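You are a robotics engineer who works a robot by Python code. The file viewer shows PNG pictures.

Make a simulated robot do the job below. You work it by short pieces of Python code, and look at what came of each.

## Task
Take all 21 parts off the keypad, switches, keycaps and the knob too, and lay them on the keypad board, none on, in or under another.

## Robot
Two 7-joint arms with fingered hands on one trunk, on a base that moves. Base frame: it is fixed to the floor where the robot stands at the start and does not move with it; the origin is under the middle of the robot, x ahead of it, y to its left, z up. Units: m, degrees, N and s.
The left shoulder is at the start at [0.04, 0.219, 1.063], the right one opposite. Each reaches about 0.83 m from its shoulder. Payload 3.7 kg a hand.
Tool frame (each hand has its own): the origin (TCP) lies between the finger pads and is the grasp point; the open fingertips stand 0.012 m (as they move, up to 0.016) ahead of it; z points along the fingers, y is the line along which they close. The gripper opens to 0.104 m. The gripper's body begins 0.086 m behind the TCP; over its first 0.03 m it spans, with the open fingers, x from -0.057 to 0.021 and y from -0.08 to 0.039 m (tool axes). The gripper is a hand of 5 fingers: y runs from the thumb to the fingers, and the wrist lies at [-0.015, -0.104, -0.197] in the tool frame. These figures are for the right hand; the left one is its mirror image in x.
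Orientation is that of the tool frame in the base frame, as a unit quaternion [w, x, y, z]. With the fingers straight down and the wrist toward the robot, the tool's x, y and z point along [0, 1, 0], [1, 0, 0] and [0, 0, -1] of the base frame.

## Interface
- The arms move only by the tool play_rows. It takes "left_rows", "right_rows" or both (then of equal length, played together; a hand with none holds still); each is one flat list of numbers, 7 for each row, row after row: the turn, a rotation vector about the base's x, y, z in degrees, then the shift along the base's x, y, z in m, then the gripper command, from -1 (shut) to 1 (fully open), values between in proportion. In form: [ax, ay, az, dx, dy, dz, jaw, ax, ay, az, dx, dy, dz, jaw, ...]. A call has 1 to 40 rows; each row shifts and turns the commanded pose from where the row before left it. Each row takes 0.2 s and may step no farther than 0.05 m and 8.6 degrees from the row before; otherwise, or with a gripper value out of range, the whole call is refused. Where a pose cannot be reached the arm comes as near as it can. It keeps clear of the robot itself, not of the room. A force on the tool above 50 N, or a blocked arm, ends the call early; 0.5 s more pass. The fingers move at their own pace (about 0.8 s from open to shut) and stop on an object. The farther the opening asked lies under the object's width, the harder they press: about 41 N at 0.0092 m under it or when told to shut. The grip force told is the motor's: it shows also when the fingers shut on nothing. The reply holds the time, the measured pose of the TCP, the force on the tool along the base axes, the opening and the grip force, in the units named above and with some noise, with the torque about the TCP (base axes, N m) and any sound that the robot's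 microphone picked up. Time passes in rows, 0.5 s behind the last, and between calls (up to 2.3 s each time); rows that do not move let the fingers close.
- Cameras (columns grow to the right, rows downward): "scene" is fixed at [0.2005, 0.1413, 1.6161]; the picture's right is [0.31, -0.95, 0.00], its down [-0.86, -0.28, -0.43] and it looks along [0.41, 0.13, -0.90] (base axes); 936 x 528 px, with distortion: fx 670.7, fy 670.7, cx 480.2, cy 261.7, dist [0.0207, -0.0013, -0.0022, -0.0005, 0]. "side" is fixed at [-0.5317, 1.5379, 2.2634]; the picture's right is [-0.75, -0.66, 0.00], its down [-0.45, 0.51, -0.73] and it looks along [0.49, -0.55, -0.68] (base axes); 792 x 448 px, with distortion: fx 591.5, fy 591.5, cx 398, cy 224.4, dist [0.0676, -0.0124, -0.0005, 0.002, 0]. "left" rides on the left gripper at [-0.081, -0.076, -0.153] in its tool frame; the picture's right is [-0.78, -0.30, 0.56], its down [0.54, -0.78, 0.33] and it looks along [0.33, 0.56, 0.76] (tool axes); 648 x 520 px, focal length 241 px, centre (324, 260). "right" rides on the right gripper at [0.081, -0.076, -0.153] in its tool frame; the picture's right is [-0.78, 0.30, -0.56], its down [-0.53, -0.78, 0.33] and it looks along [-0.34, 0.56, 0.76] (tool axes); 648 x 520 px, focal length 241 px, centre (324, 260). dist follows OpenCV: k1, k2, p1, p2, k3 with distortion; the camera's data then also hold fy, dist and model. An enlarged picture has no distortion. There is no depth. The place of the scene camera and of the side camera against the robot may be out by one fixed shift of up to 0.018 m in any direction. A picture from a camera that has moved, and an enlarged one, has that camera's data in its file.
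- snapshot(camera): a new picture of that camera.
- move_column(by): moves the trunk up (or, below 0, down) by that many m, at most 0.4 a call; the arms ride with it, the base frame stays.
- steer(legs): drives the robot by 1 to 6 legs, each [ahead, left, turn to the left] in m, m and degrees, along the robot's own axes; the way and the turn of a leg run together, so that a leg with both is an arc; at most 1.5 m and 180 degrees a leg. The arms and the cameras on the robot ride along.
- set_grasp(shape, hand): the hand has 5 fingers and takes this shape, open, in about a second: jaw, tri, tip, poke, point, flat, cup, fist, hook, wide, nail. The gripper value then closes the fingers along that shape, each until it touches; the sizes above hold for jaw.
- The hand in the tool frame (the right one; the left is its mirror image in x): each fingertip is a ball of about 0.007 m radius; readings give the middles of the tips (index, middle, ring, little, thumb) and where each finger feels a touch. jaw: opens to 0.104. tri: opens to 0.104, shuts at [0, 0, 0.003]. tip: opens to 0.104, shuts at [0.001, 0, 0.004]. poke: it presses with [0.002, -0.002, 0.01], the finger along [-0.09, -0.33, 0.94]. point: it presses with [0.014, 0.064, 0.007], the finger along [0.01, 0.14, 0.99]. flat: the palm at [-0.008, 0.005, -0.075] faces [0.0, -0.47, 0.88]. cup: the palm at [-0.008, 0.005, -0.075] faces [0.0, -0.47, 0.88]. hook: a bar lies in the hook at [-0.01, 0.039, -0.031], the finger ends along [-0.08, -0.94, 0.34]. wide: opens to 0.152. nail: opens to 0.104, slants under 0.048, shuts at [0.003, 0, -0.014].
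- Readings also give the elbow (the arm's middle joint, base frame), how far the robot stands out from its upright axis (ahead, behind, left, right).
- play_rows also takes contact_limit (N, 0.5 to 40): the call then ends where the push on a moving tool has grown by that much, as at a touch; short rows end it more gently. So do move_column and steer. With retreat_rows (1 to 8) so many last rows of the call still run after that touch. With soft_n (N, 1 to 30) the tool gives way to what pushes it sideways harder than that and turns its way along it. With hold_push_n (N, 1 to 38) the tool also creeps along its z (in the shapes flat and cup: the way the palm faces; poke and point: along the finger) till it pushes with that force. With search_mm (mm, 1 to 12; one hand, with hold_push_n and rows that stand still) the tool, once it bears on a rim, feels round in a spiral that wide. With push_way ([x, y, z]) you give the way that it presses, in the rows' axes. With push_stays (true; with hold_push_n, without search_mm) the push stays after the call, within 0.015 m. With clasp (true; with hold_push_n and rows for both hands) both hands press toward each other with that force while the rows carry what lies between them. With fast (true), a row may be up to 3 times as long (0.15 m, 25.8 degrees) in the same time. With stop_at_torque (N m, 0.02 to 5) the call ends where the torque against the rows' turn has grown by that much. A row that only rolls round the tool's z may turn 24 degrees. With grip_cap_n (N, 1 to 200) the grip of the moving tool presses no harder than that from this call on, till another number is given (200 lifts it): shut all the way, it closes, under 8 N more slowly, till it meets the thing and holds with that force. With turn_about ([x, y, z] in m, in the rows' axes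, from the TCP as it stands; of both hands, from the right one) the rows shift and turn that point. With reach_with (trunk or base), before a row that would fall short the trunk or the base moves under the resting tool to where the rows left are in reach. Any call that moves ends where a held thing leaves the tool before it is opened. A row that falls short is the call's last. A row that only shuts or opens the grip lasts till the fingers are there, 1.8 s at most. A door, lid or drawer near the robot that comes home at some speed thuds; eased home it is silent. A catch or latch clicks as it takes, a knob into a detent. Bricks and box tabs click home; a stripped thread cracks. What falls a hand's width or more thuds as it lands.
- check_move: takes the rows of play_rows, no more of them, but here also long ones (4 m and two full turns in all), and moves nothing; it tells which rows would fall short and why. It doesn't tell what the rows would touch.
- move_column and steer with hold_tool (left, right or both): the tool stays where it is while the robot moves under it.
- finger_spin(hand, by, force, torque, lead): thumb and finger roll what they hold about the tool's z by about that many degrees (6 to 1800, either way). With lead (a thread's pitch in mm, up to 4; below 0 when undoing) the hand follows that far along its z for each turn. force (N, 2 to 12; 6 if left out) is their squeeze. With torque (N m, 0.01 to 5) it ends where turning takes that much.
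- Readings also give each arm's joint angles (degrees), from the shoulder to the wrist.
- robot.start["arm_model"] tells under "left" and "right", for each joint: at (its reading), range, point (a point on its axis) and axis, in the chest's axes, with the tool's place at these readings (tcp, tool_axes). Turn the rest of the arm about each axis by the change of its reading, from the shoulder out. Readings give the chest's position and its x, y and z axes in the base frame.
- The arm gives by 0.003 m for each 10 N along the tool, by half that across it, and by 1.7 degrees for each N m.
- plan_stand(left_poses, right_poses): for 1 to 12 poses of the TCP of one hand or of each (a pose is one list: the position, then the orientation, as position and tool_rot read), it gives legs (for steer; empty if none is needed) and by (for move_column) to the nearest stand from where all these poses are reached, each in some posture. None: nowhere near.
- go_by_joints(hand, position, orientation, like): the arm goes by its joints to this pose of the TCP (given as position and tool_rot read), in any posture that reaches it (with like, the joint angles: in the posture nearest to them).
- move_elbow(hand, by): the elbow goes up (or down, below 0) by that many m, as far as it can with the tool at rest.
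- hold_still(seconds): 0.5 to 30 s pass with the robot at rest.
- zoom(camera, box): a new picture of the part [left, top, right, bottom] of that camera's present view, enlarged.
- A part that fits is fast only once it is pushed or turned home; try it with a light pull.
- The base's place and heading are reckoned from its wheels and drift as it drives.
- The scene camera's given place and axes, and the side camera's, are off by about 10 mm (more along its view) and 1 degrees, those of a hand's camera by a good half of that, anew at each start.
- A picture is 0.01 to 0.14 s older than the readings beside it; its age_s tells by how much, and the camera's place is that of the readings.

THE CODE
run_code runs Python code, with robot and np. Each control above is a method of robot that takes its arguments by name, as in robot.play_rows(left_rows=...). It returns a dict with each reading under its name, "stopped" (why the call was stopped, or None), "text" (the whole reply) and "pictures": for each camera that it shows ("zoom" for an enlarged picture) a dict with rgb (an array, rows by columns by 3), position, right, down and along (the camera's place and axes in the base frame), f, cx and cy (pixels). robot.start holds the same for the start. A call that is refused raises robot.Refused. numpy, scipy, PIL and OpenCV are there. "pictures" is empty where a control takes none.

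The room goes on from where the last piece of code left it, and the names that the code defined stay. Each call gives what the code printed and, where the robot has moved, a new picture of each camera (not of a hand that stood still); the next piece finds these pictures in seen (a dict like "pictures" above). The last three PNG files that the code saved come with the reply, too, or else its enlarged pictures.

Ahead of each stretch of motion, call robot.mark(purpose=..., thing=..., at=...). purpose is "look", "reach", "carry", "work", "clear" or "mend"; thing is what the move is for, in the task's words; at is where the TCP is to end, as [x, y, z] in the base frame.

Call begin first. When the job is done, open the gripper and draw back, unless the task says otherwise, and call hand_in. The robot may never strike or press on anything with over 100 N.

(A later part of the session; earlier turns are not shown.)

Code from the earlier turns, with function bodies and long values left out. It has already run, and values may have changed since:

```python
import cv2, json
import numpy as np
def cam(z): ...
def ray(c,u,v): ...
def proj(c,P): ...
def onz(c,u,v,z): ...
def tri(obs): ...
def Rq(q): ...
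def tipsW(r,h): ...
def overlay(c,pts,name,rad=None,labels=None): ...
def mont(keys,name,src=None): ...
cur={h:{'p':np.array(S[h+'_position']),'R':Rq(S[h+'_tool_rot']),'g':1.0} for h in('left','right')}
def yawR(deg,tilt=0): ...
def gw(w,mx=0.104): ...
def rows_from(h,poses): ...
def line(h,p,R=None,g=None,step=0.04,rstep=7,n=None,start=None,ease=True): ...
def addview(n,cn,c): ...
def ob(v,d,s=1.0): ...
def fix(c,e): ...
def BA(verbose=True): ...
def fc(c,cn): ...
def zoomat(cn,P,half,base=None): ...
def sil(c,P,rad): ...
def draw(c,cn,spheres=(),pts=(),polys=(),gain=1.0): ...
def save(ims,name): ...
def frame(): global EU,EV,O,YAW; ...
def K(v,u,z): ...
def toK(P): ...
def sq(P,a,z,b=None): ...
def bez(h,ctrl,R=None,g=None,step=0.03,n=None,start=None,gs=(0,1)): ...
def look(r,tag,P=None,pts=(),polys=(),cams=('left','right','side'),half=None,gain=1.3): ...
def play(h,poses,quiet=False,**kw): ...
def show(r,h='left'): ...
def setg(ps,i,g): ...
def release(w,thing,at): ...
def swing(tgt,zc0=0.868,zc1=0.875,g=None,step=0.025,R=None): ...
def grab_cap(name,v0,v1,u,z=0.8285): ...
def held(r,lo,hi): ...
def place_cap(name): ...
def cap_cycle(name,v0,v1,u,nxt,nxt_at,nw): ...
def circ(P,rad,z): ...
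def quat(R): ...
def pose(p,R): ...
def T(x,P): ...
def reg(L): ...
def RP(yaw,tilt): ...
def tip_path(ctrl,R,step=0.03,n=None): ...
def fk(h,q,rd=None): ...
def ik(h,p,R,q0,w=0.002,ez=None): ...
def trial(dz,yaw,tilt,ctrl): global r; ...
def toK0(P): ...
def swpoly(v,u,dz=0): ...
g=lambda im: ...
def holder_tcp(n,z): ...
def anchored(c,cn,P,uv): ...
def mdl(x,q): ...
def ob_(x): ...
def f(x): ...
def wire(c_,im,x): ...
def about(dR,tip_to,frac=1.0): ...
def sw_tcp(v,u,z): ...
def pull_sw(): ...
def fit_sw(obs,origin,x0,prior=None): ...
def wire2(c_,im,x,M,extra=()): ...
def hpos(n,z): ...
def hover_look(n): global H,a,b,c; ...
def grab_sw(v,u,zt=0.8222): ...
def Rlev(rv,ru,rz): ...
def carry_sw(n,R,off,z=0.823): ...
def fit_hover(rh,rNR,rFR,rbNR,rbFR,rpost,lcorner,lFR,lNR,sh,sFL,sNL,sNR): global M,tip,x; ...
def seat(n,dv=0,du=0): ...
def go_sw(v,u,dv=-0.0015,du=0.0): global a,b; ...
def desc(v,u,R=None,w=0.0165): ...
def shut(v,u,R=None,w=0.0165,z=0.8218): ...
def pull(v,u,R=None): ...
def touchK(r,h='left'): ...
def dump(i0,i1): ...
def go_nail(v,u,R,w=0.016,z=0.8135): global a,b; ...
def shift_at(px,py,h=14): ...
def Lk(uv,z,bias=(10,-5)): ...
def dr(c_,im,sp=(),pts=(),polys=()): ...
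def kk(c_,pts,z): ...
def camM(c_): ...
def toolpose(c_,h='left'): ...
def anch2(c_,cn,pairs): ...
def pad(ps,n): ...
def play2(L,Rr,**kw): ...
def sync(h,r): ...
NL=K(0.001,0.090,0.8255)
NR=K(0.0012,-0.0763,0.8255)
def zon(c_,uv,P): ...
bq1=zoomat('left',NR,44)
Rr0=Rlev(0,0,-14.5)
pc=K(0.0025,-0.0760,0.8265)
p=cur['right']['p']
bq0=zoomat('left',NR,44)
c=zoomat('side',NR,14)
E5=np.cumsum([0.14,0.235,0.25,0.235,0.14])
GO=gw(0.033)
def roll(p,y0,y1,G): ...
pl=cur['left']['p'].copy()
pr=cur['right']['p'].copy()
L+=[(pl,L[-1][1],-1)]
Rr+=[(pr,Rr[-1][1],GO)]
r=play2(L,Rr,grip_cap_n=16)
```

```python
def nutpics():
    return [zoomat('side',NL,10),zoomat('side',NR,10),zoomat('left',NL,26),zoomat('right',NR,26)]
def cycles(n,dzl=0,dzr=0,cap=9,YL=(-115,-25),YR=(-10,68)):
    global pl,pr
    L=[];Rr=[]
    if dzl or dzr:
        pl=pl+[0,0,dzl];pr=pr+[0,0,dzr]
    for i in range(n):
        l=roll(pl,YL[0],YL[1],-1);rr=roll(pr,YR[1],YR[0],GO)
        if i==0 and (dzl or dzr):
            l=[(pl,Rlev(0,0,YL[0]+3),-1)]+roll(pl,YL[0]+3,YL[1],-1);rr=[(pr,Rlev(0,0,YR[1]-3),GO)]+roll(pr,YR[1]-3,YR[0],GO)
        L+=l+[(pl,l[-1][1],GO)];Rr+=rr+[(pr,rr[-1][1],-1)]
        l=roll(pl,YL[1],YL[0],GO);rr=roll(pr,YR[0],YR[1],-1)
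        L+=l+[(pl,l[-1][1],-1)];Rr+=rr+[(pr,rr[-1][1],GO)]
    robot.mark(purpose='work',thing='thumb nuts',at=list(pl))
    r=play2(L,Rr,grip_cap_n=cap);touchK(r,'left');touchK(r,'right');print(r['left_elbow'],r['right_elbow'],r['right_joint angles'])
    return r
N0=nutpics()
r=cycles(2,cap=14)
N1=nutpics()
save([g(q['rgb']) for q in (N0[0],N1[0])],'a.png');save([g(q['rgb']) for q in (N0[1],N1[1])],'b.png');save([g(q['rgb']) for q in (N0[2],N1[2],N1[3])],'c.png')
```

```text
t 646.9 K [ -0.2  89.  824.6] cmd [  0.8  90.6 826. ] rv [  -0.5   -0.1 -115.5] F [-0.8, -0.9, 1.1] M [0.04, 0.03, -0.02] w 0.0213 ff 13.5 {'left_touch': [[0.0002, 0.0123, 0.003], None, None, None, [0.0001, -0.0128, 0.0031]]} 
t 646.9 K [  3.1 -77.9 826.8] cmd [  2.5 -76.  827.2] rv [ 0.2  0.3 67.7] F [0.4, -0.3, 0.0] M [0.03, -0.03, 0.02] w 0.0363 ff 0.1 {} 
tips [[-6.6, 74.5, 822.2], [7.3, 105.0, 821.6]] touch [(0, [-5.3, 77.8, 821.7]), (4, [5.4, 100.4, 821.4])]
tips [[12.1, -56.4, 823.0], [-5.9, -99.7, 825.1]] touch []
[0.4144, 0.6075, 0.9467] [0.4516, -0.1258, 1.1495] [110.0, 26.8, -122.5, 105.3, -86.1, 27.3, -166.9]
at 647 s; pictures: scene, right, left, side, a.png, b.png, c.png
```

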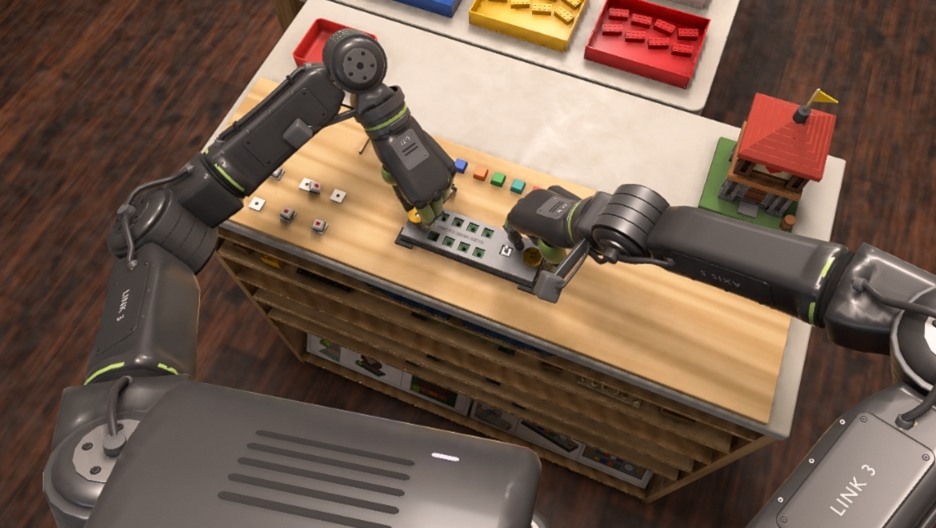

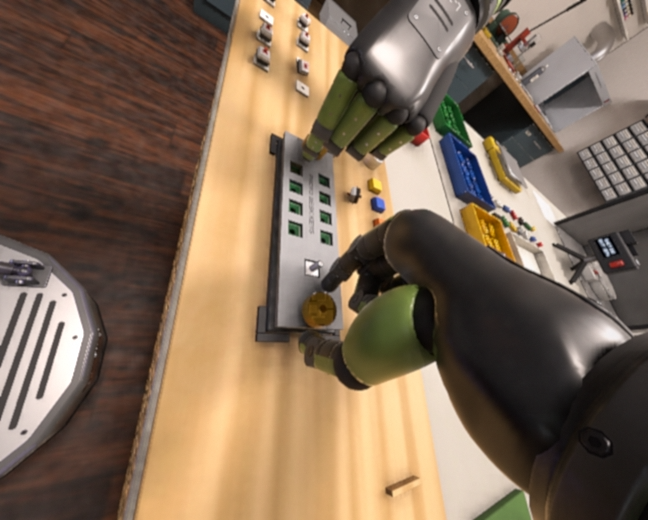

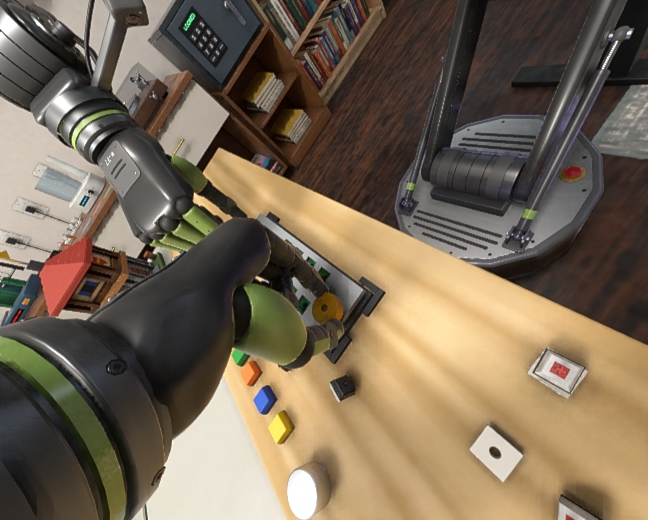

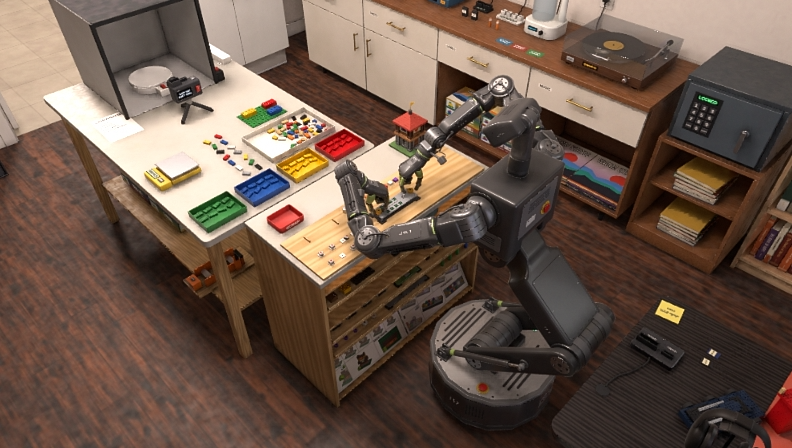

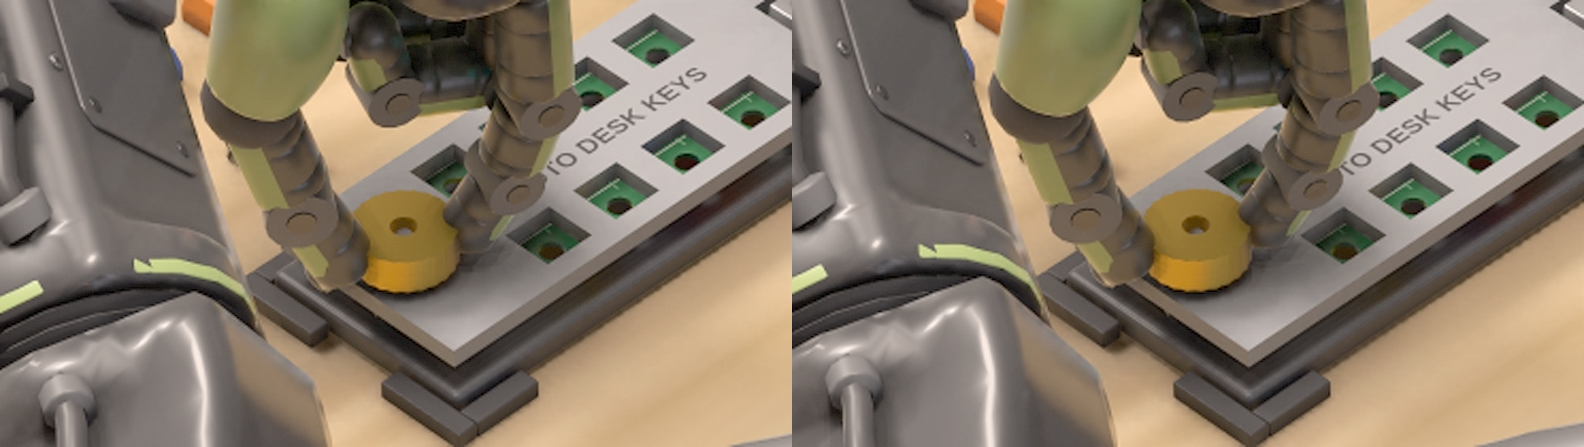

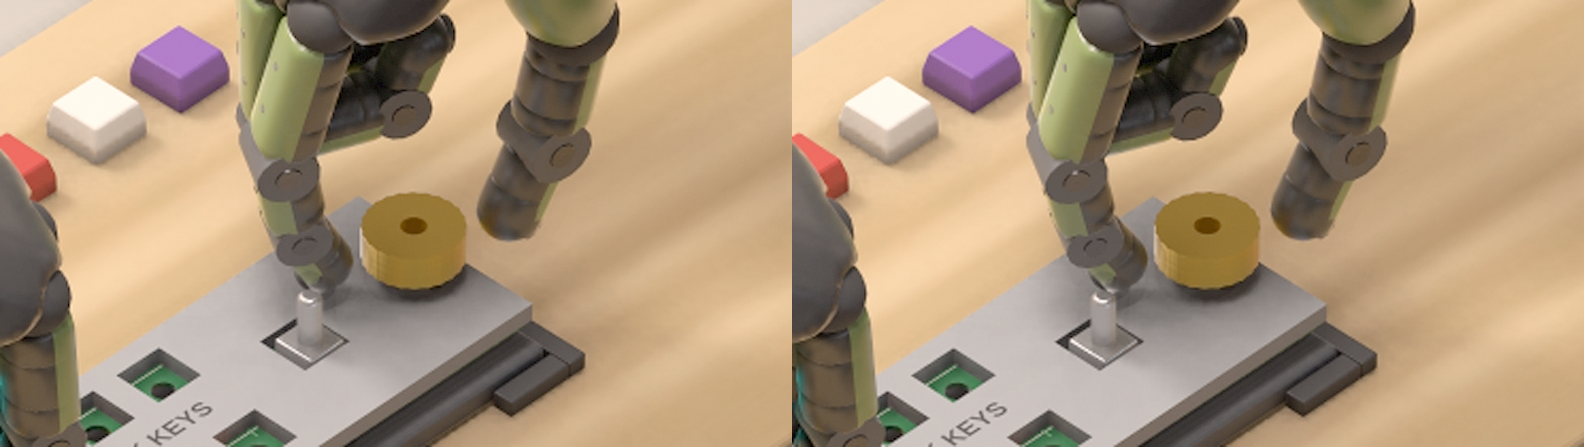

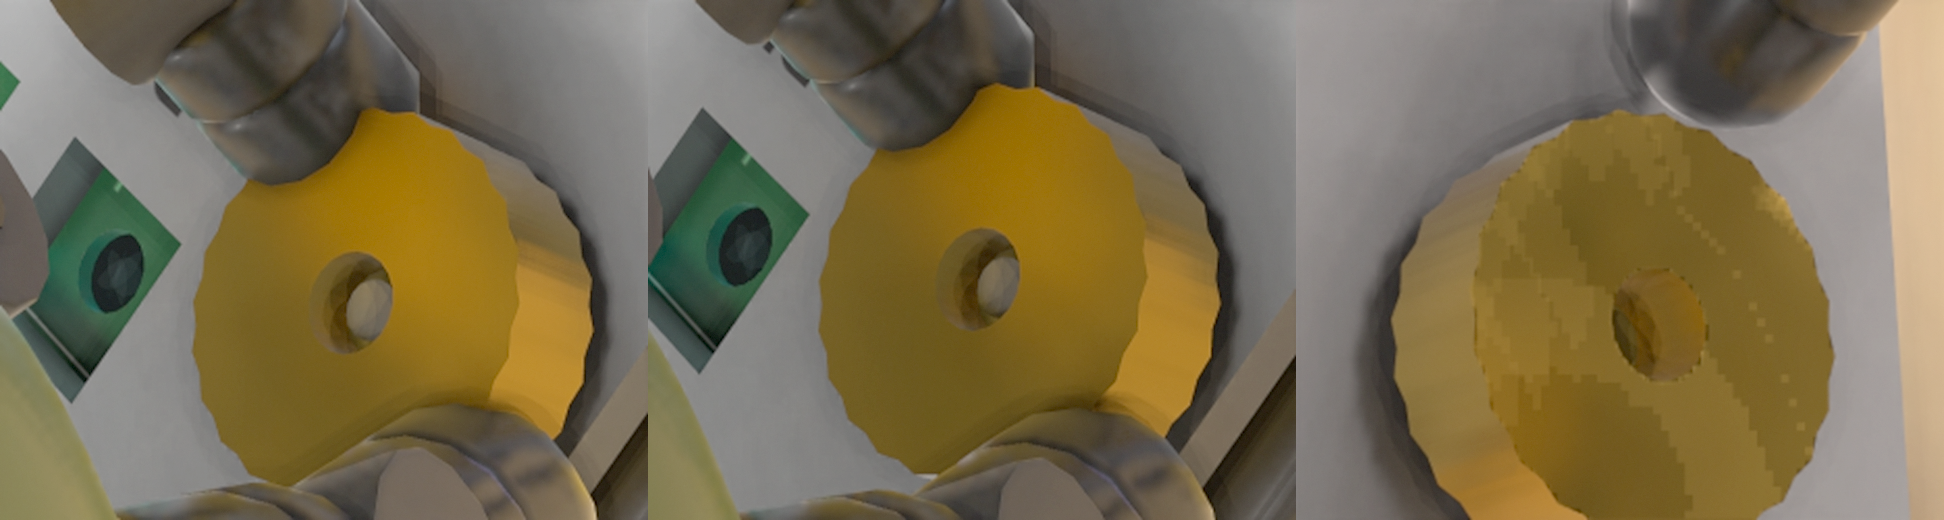

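```python
def shift(i0,i1,cx,cy,hw,hh,sr=40):
    A=cv2.cvtColor(i0,cv2.COLOR_RGB2GRAY).astype(np.float32);B=cv2.cvtColor(i1,cv2.COLOR_RGB2GRAY).astype(np.float32)
    T=A[cy-hh:cy+hh,cx-hw:cx+hw];y0=max(cy-hh-sr,0);x0=max(cx-hw-sr,0)
    Wd=B[y0:cy+hh+sr,x0:cx+hw+sr]
    m=cv2.matchTemplate(Wd,T,cv2.TM_CCOEFF_NORMED);j,i=np.unravel_index(m.argmax(),m.shape)
    px=lambda a,b,c:(a-c)/(2*(a-2*b+c))
    return np.array([x0+i-(cx-hw)+px(m[j,i-1],m[j,i],m[j,i+1]),y0+j-(cy-hh)+px(m[j-1,i],m[j,i],m[j+1,i])]),m.max()
def rise(N):
    out=[]
    for k,(hc_,pc_,P_) in enumerate([((403,226),(456,355),NL),((413,226),(523,308),NR)]):
        s1,q1=shift(N0[k]['rgb'],N[k]['rgb'],*hc_,20,16);s2,q2=shift(N0[k]['rgb'],N[k]['rgb'],*pc_,16,11,8)
        c_=fc(N0[k],'side');sc=(proj(c_,P_+[0,0,0.001])-proj(c_,P_))[1]
        out.append((s1-s2)[1]/sc);print('LR'[k],np.round(s1,2),np.round(s2,2),round(q1,2),round(q2,2),'rise mm',round(out[-1],2))
    return out
rise(N1)
```

```text
L [ 0.23 -0.91] [ 2.54 -0.05] 0.98 0.99 rise mm 0.27
R [ 1.5  -0.29] [3.09 0.2 ] 0.99 0.99 rise mm 0.15
at 647 s; pictures: none, as the robot has not moved
```

```python
ph=0;tot={'left':180.,'right':360+494+82+156.}
YL=(-115,-22);YR=(-12,66)
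yl,yr=-115.,68.
F7=np.cumsum([0.004,0.016,0.17,0.25,0.25,0.22,0.09])
def strokes(n,cap=9,pull=0.0012):
    global ph,pl,pr,yl,yr
    L=[];Rr=[]
    for i in range(n):
        if ph==0: l1,r1,gl,gr=YL[1],YR[0],-1,GO
        else: l1,r1,gl,gr=YL[0],YR[1],GO,-1
        l=[(pl.copy(),Rlev(0,0,yl+(l1-yl)*s),gl) for s in F7];rr=[(pr.copy(),Rlev(0,0,yr+(r1-yr)*s),gr) for s in F7]
        ex=pull if i==n-1 else 0
        if ph==0:
            pl=pl+[0,0,0.0007*(l1-yl)/360];l[-1]=(pl+[0,0,ex],l[-1][1],gl);tot['left']+=l1-yl
        else:
            pr=pr+[0,0,0.0007*(r1-yr)/360];rr[-1]=(pr+[0,0,ex],rr[-1][1],gr);tot['right']+=r1-yr
        L+=l;Rr+=rr;yl,yr=l1,r1;ph=1-ph
    robot.mark(purpose='work',thing='thumb nuts',at=list(pl if ph else pr))
    r=play2(L,Rr,grip_cap_n=cap);touchK(r,'left' if ph else 'right');print('turns',{k:round(v/360,2) for k,v in tot.items()},r['right_joint angles'][-1],r.get('heard'))
    return r
r=strokes(4)
N=nutpics();rise(N)
save([g(q['rgb']) for q in N[:2]],'a.png')
```

```text
t 653.2 K [  1.1  90.1 825.5] cmd [  0.8  90.6 826.4] rv [  -0.6   -0.4 -115.1] F [0.6, 0.5, 0.0] M [-0.02, -0.02, 0.0] w 0.0332 ff 0.0 {} 
t 653.2 K [  2.8 -75.5 828.2] cmd [  2.5 -76.  828.7] rv [ 0.3  0.1 65.9] F [1.0, 2.9, -1.9] M [-0.04, 0.01, -0.05] w 0.0171 ff 9.1 {'right_touch': [[0.0012, 0.0118, 0.0034], None, None, None, [0.0012, -0.0125, 0.0023]]} 
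tips [[6.6, -62.7, 824.0], [-4.0, -89.2, 825.3]] touch [(0, [6.6, -64.2, 824.8]), (4, [-3.4, -86.4, 825.9])]
turns {'left': 1.02, 'right': 3.47} -162.4 None
L [ 0.17 -1.92] [ 4.35 -1.11] 0.95 0.99 rise mm 0.25
R [ 1.39 -1.39] [5.26 0.1 ] 0.98 0.98 rise mm 0.46
at 653 s; pictures: scene, right, left, side, a.png
```

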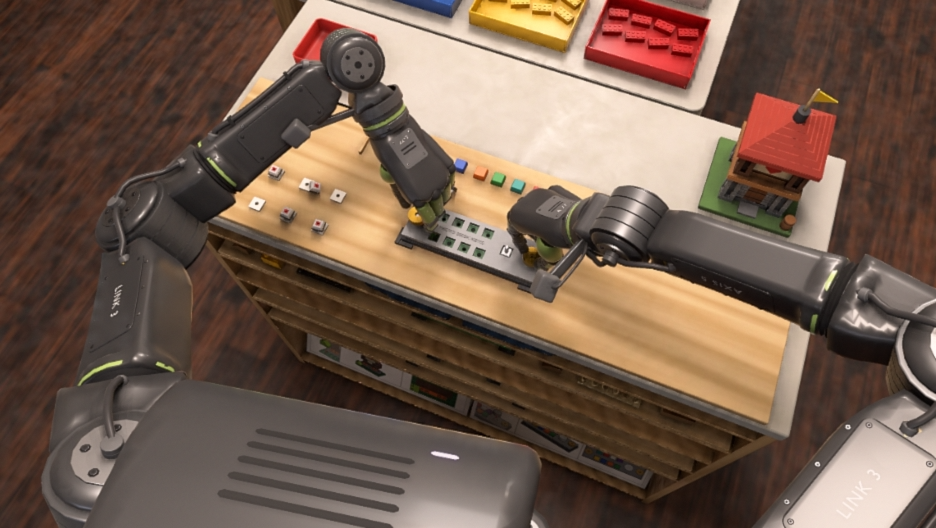

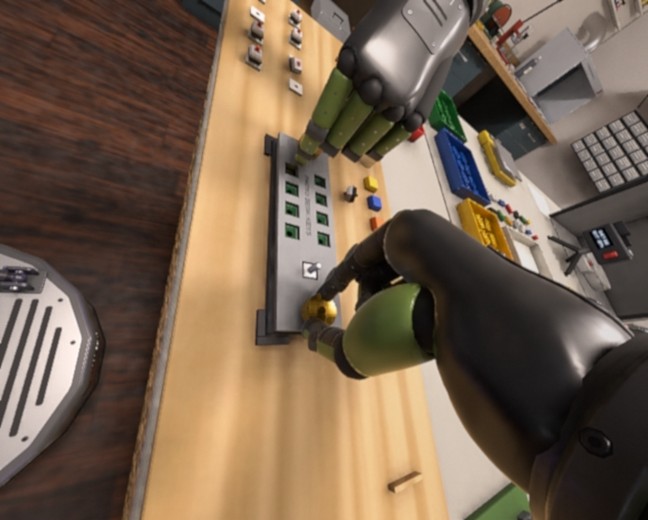

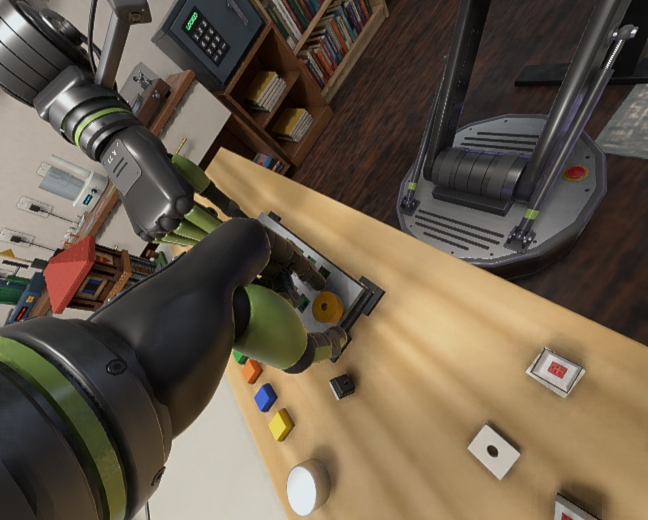

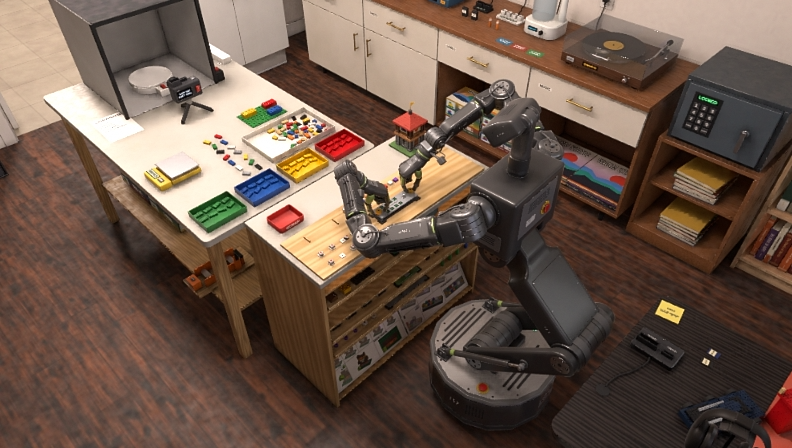

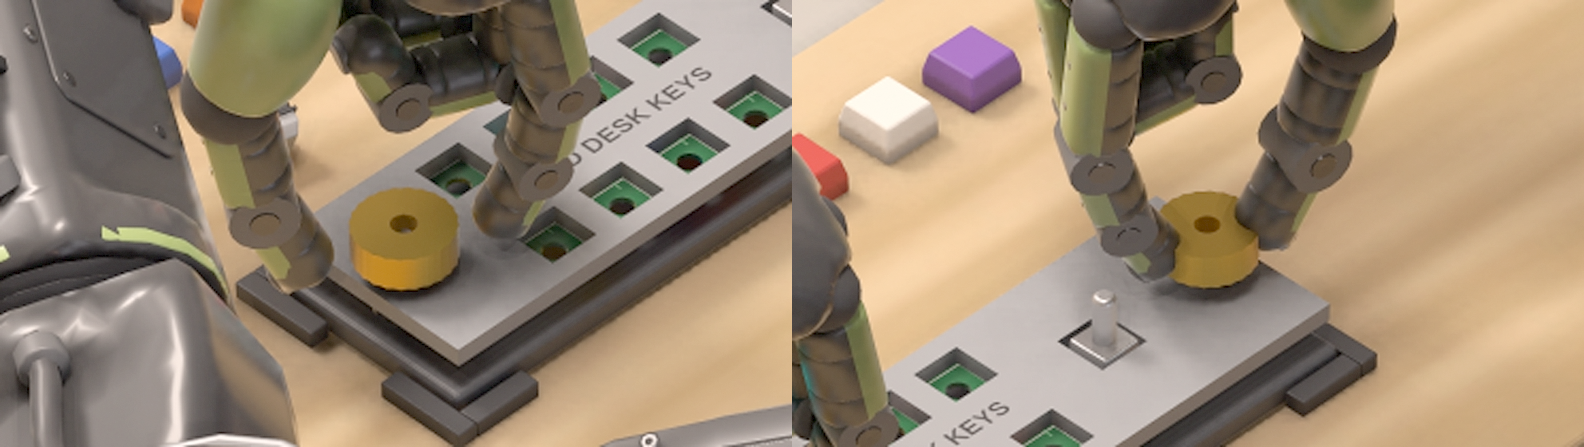

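```python
def nutz(N):
    for k,(hc_,P_) in enumerate([((403,226),NL),((413,226),NR)]):
        s1,q1=shift(N0[k]['rgb'],N[k]['rgb'],*hc_,20,16)
        c_=fc(N0[k],'side');sc=(proj(c_,P_+[0,0,0.001])-proj(c_,P_))[1]
        print('LR'[k],np.round(s1,2),round(q1,2),'rise',round(s1[1]/sc,2),'expected',round((tot[('left','right')[k]]-(0,936)[k])/360*0.7,2))
for i in range(4):
    r=strokes(5,pull=0.0015)
    h='left' if ph else 'right'
    if r['stopped'] or r[h+'_force'][2]>-1.0 or r.get('heard'): break
N=nutpics();nutz(N)
save([g(q['rgb']) for q in N[:2]],'a.png');save([g(q['rgb']) for q in N[2:]],'b.png')
```

```text
t 660.9 K [  1.5  88.9 828.1] cmd [  0.8  90.6 828.4] rv [ -0.5  -0.3 -22.5] F [1.6, -2.4, -1.4] M [-0.03, -0.04, -0.01] w 0.0183 ff 9.0 {'left_touch': [[-0.0002, 0.0117, 0.004], None, None, None, [-0.001, -0.0128, 0.0032]]} 
t 660.9 K [  3.2 -75.8 828.6] cmd [  2.5 -76.  827.8] rv [  0.2  -0.3 -12.1] F [0.4, 0.2, -0.4] M [0.0, 0.02, 0.02] w 0.0344 ff 0.2 {} 
tips [[16.5, 82.9, 824.1], [-15.2, 95.5, 825.0]] touch [(0, [12.3, 84.2, 824.2]), (4, [-10.7, 92.8, 824.8])]
turns {'left': 1.79, 'right': 3.9} -63.9 None
t 668.6 K [ -0.3  89.3 827.7] cmd [  0.8  90.6 827.3] rv [  -0.3   -0.1 -115.5] F [-0.9, 0.5, 0.2] M [0.04, -0.03, 0.02] w 0.0338 ff 0.0 {} 
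t 668.6 K [  3.2 -75.8 828.7] cmd [  2.5 -76.  829.8] rv [-0.1 -0.4 66. ] F [0.4, 1.8, -1.7] M [0.01, 0.01, 0.01] w 0.0217 ff 8.8 {'right_touch': [[0.0001, 0.0121, 0.0037], None, None, None, [0.0002, -0.0124, 0.0025]]} 
tips [[10.2, -61.5, 825.2], [-5.4, -92.3, 826.7]] touch [(0, [8.0, -64.7, 825.1]), (4, [-2.0, -87.0, 826.1])]
turns {'left': 2.31, 'right': 4.55} -161.8 None
t 676.5 K [  1.7  88.4 828.5] cmd [  0.8  90.6 829.3] rv [ -0.4  -0.6 -22.2] F [0.9, -0.5, -1.8] M [0.02, 0.02, -0.04] w 0.02 ff 8.8 {'left_touch': [[0.0005, 0.0117, 0.0041], None, None, None, [0.0001, -0.0132, 0.0035]]} 
t 676.5 K [  3.2 -75.8 828.2] cmd [  2.5 -76.  828.6] rv [  0.2  -0.3 -12.3] F [-0.5, -0.2, -0.5] M [-0.02, 0.03, 0.02] w 0.0308 ff 0.1 {} 
tips [[16.1, 82.0, 824.3], [-15.1, 95.7, 825.0]] touch [(0, [12.7, 84.4, 824.5]), (4, [-10.5, 93.4, 824.9])]
turns {'left': 3.08, 'right': 4.98} -63.9 None
t 684.6 K [  1.4  88.1 829. ] cmd [  0.8  90.6 828.2] rv [  -0.3   -0.5 -115.4] F [0.2, -0.7, -0.3] M [0.0, 0.0, -0.04] w 0.0319 ff 0.1 {} 
t 684.6 K [  4.3 -77.5 830.3] cmd [  2.5 -76.  830.5] rv [-0.1 -0.3 65.7] F [0.9, 0.5, -0.2] M [-0.04, 0.02, 0.01] w 0.0226 ff 9.0 {'right_touch': [[-0.0001, 0.0132, 0.0038], None, None, None, [0.0021, -0.0131, 0.0029]]} 
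tips [[10.7, -62.0, 826.1], [-4.1, -93.8, 828.7]] touch [(0, [9.8, -65.5, 826.5]), (4, [-3.0, -88.6, 827.4])]
turns {'left': 3.6, 'right': 5.63} -162.2 None
L [ 0.3  -8.42] 0.93 rise 2.59 expected 2.52
R [  0.99 -12.85] 0.99 rise 3.99 expected 2.12
at 685 s; pictures: scene, right, side, a.png, b.png
```

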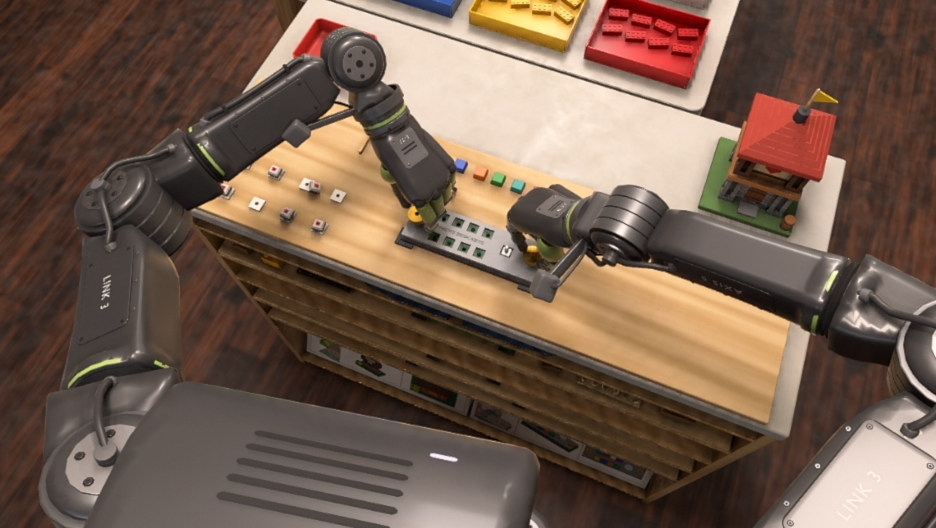

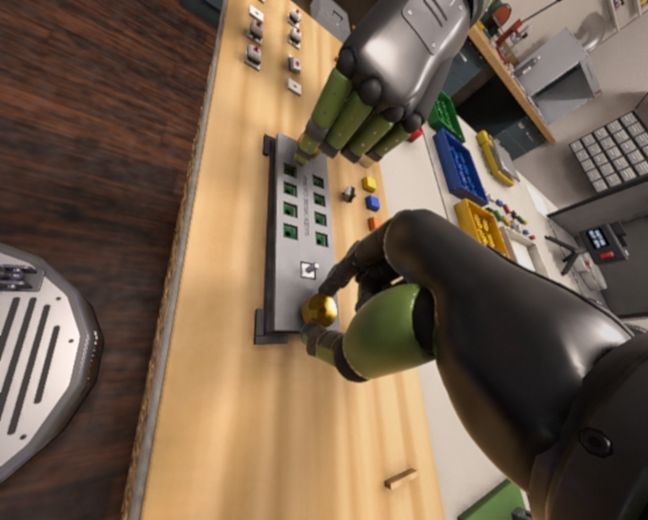

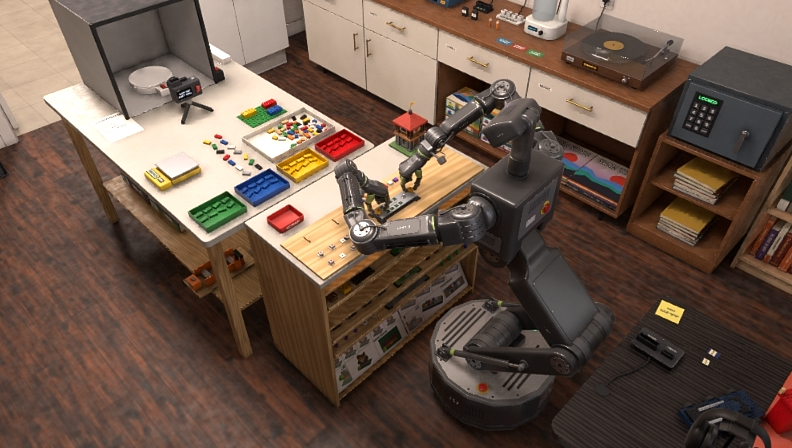

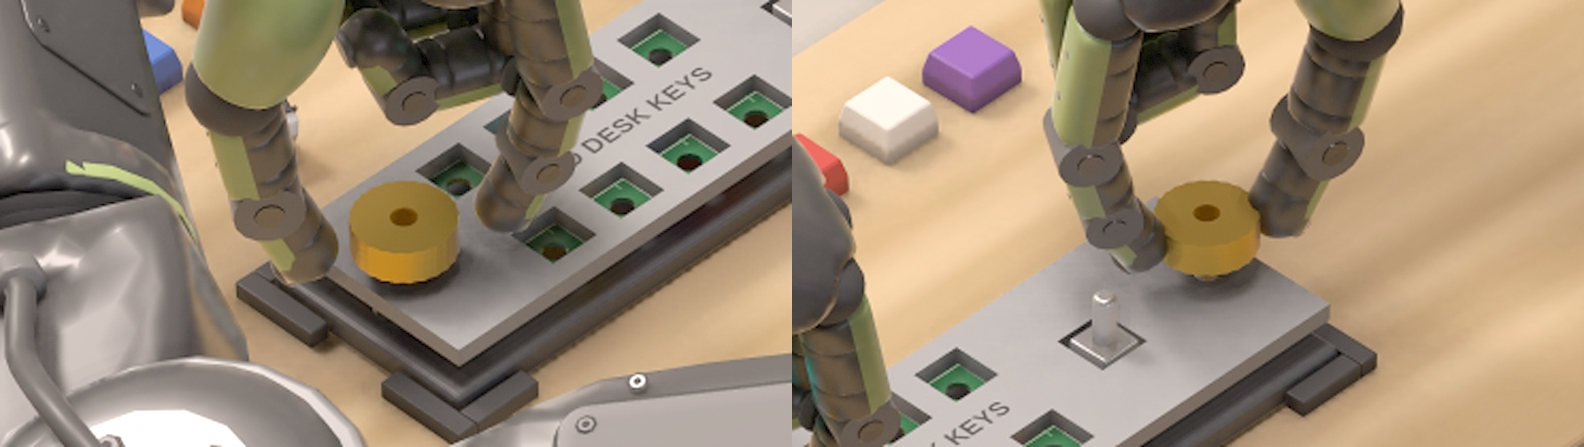

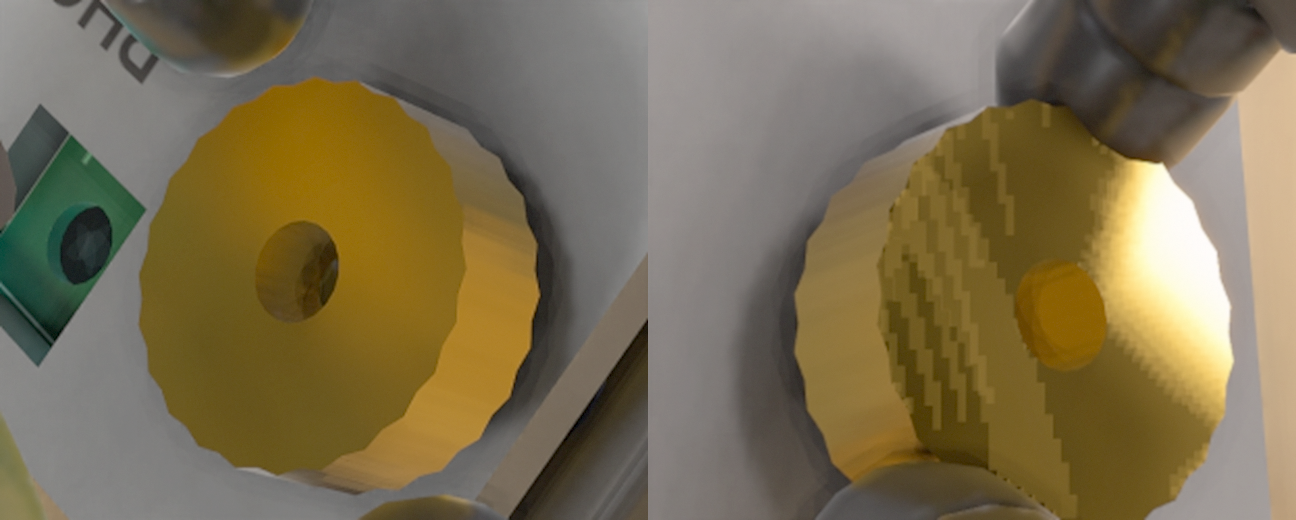

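```python
F8=np.cumsum([0.003,0.014,0.14,0.195,0.198,0.198,0.182,0.07])
def lstrokes(n,pull=0.0015,Y=(-115,3)):
    global ph,pl,yl
    L=[]
    for i in range(n):
        l1,gl=(Y[1],-1) if ph==0 else (Y[0],GO)
        l=[(pl.copy(),Rlev(0,0,yl+(l1-yl)*s),gl) for s in F8]
        if ph==0:
            pl=pl+[0,0,0.0007*(l1-yl)/360];l[-1]=(pl+[0,0,pull if i==n-1 else 0],l[-1][1],gl);tot['left']+=l1-yl
        L+=l;yl=l1;ph=1-ph
    return L
p=cur['right']['p'];Rr0=cur['right']['R']
SR=K(0.0,-0.160,0.8045)
Rr=[(p+[0,0,z],Rr0,-1) for z in (0.002,0.006,0.011)]
Rr+=bez('right',[p+[0,0,0.028],SR+[0,0,0.055],SR+[0,0,0.005]],R=Rlev(0,0,40),step=0.014,start=Rr[-1])
print(np.round([toK(q[0])*1000 for q in Rr],0).tolist())
sv=(ph,pl.copy(),yl,dict(tot))
L=lstrokes(3)
robot.mark(purpose='carry',thing='right thumb nut',at=list(SR))
r=play2(L,Rr,grip_cap_n=9);touchK(r,'right');touchK(r,'left');print(tot)
c=zoomat('side',SR,20);save([g(c['rgb'])],'a.png')
```

```text
[[2.0, -76.0, 833.0], [2.0, -76.0, 837.0], [2.0, -76.0, 842.0], [2.0, -82.0, 848.0], [2.0, -94.0, 852.0], [1.0, -110.0, 852.0], [1.0, -127.0, 848.0], [1.0, -142.0, 841.0], [0.0, -154.0, 831.0], [0.0, -159.0, 819.0], [-0.0, -160.0, 810.0]]
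t 690.1 K [  1.5  90.1 829.5] cmd [  0.8  90.6 830.1] rv [-0.1 -0.2  2.9] F [0.9, 1.1, -2.2] M [-0.03, 0.0, 0.03] w 0.0207 ff 9.0 {'left_touch': [[0.0, 0.0111, 0.0043], None, None, None, [0.0004, -0.0133, 0.0026]]} 
t 690.1 K [   0.4 -161.   809.6] cmd [  -0.  -160.   809.5] rv [ 0.1 -0.4 39.8] F [0.1, -0.1, 0.1] M [0.01, 0.02, 0.0] w 0.022 ff 4.1 {'right_touch': [[-0.0016, 0.0114, 0.0038], None, None, None, [0.0008, -0.0128, 0.0033]]} 
tips [[13.7, -150.1, 806.2], [-14.2, -173.3, 806.2]] touch [(0, [10.2, -154.9, 805.9]), (4, [-10.0, -168.5, 806.2])]
tips [[17.4, 91.3, 825.4], [-18.8, 88.7, 826.8]] touch [(0, [12.6, 90.6, 825.2]), (4, [-11.8, 89.8, 826.8])]
{'left': 1532.0, 'right': 2028.0}
at 690 s; pictures: scene, right, left, side, a.png
```

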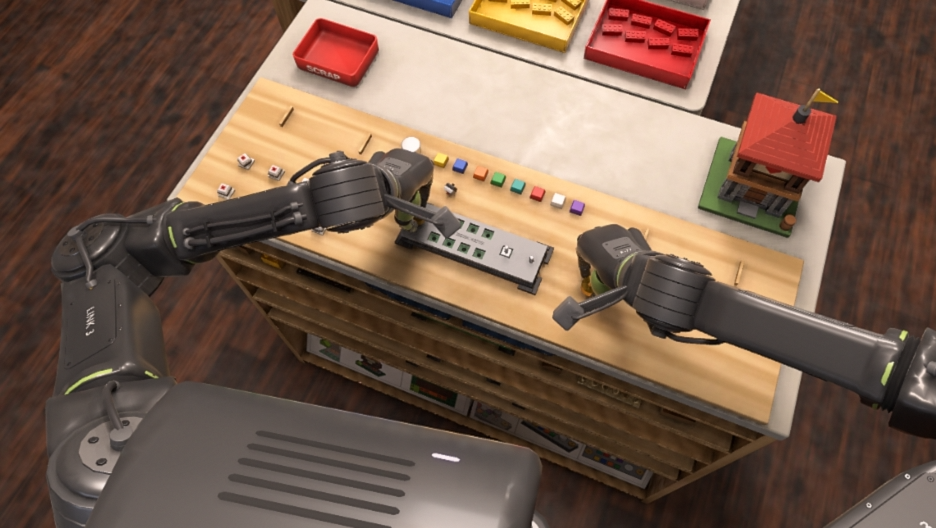

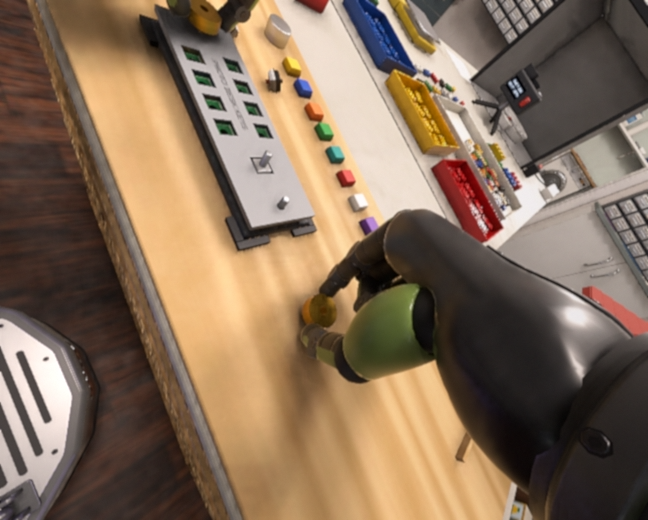

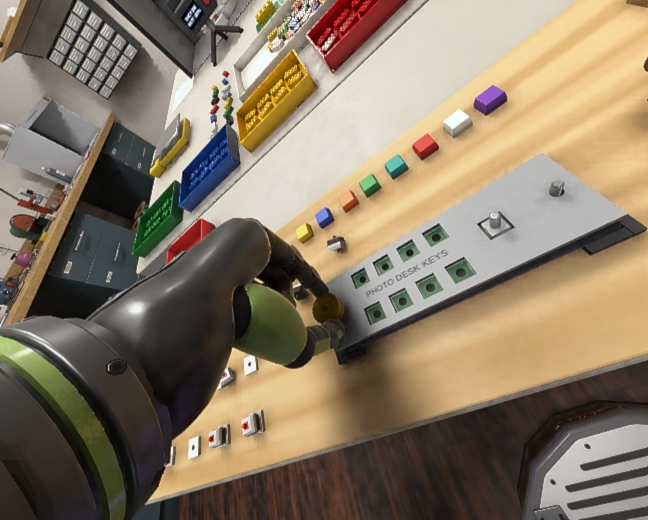

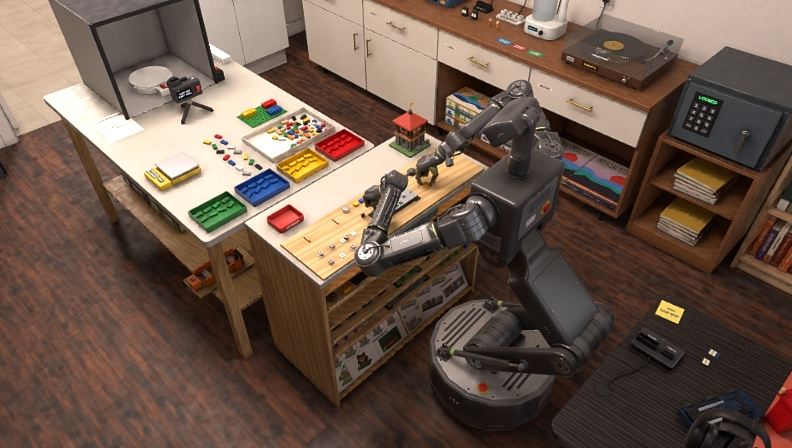

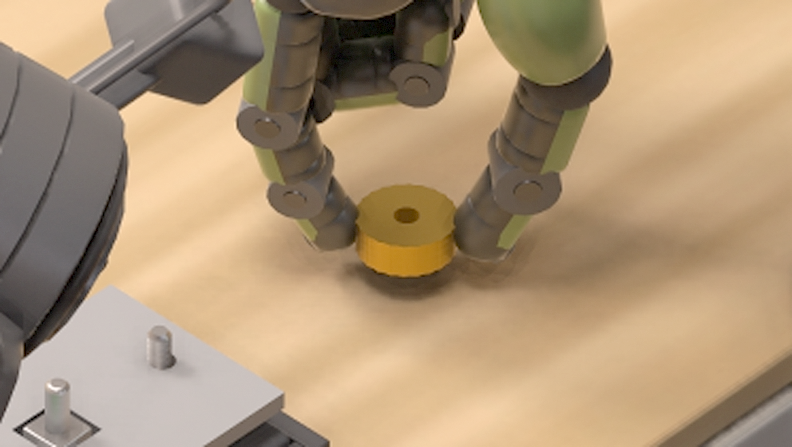

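```python
p=cur['right']['p'];Rr0=cur['right']['R']
r=play('right',[(p-[0,0,z],Rr0,-1) for z in (0.0025,0.0045,0.006,0.0072)],contact_limit=2.5);touchK(r,'right')
c0=zoomat('side',SR,20)
robot.mark(purpose='clear',thing='right thumb nut',at=list(cur['right']['p']))
p=cur['right']['p']
r=play('right',[(p,Rr0,gw(0.038))])
c=zoomat('side',SR,20);save([g(c0['rgb']),g(c['rgb'])],'a.png')
c=zoomat('side',K(-0.02,-0.03,0.808),16);d=zoomat('scene',K(-0.025,-0.03,0.808),40);save([g(c['rgb']),g(d['rgb'])],'b.png')
a=zoomat('right',K(-0.01,-0.085,0.808),46);b=zoomat('left',K(-0.025,0.0,0.808),46);save([g(a['rgb']),g(b['rgb'])],'c.png')
```

```text
t 691.7 K [   0.8 -161.5  804.7] cmd [  -0.  -160.   804.7] rv [ 0.1 -0.4 39.8] F [0.4, 0.1, 0.6] M [0.0, 0.02, 0.0] w 0.0213 ff 5.7 {'right_touch': [[-0.0017, 0.0124, 0.0045], None, None, None, [0.0012, -0.0142, 0.0037]]} STOP stopped in row 4 (right hand): the force on the tool changed by as much as was asked; the commanded pose now lies on the row's line, as far along as the tool got
tips [[14.2, -150.6, 801.3], [-13.8, -173.7, 801.3]] touch [(0, [11.4, -154.8, 800.3]), (4, [-10.9, -169.6, 800.9])]
t 693.2 K [   0.7 -161.5  804.6] cmd [  -0.  -160.   804.7] rv [ 0.1 -0.4 39.8] F [-0.5, -0.3, 0.1] M [0.0, -0.03, -0.03] w 0.0409 ff 0.2 {'right_touch': [[0.0025, 0.0292, 0.0117], None, None, None, None]}
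at 693 s; pictures: scene, right, side, a.png, b.png, c.png
```

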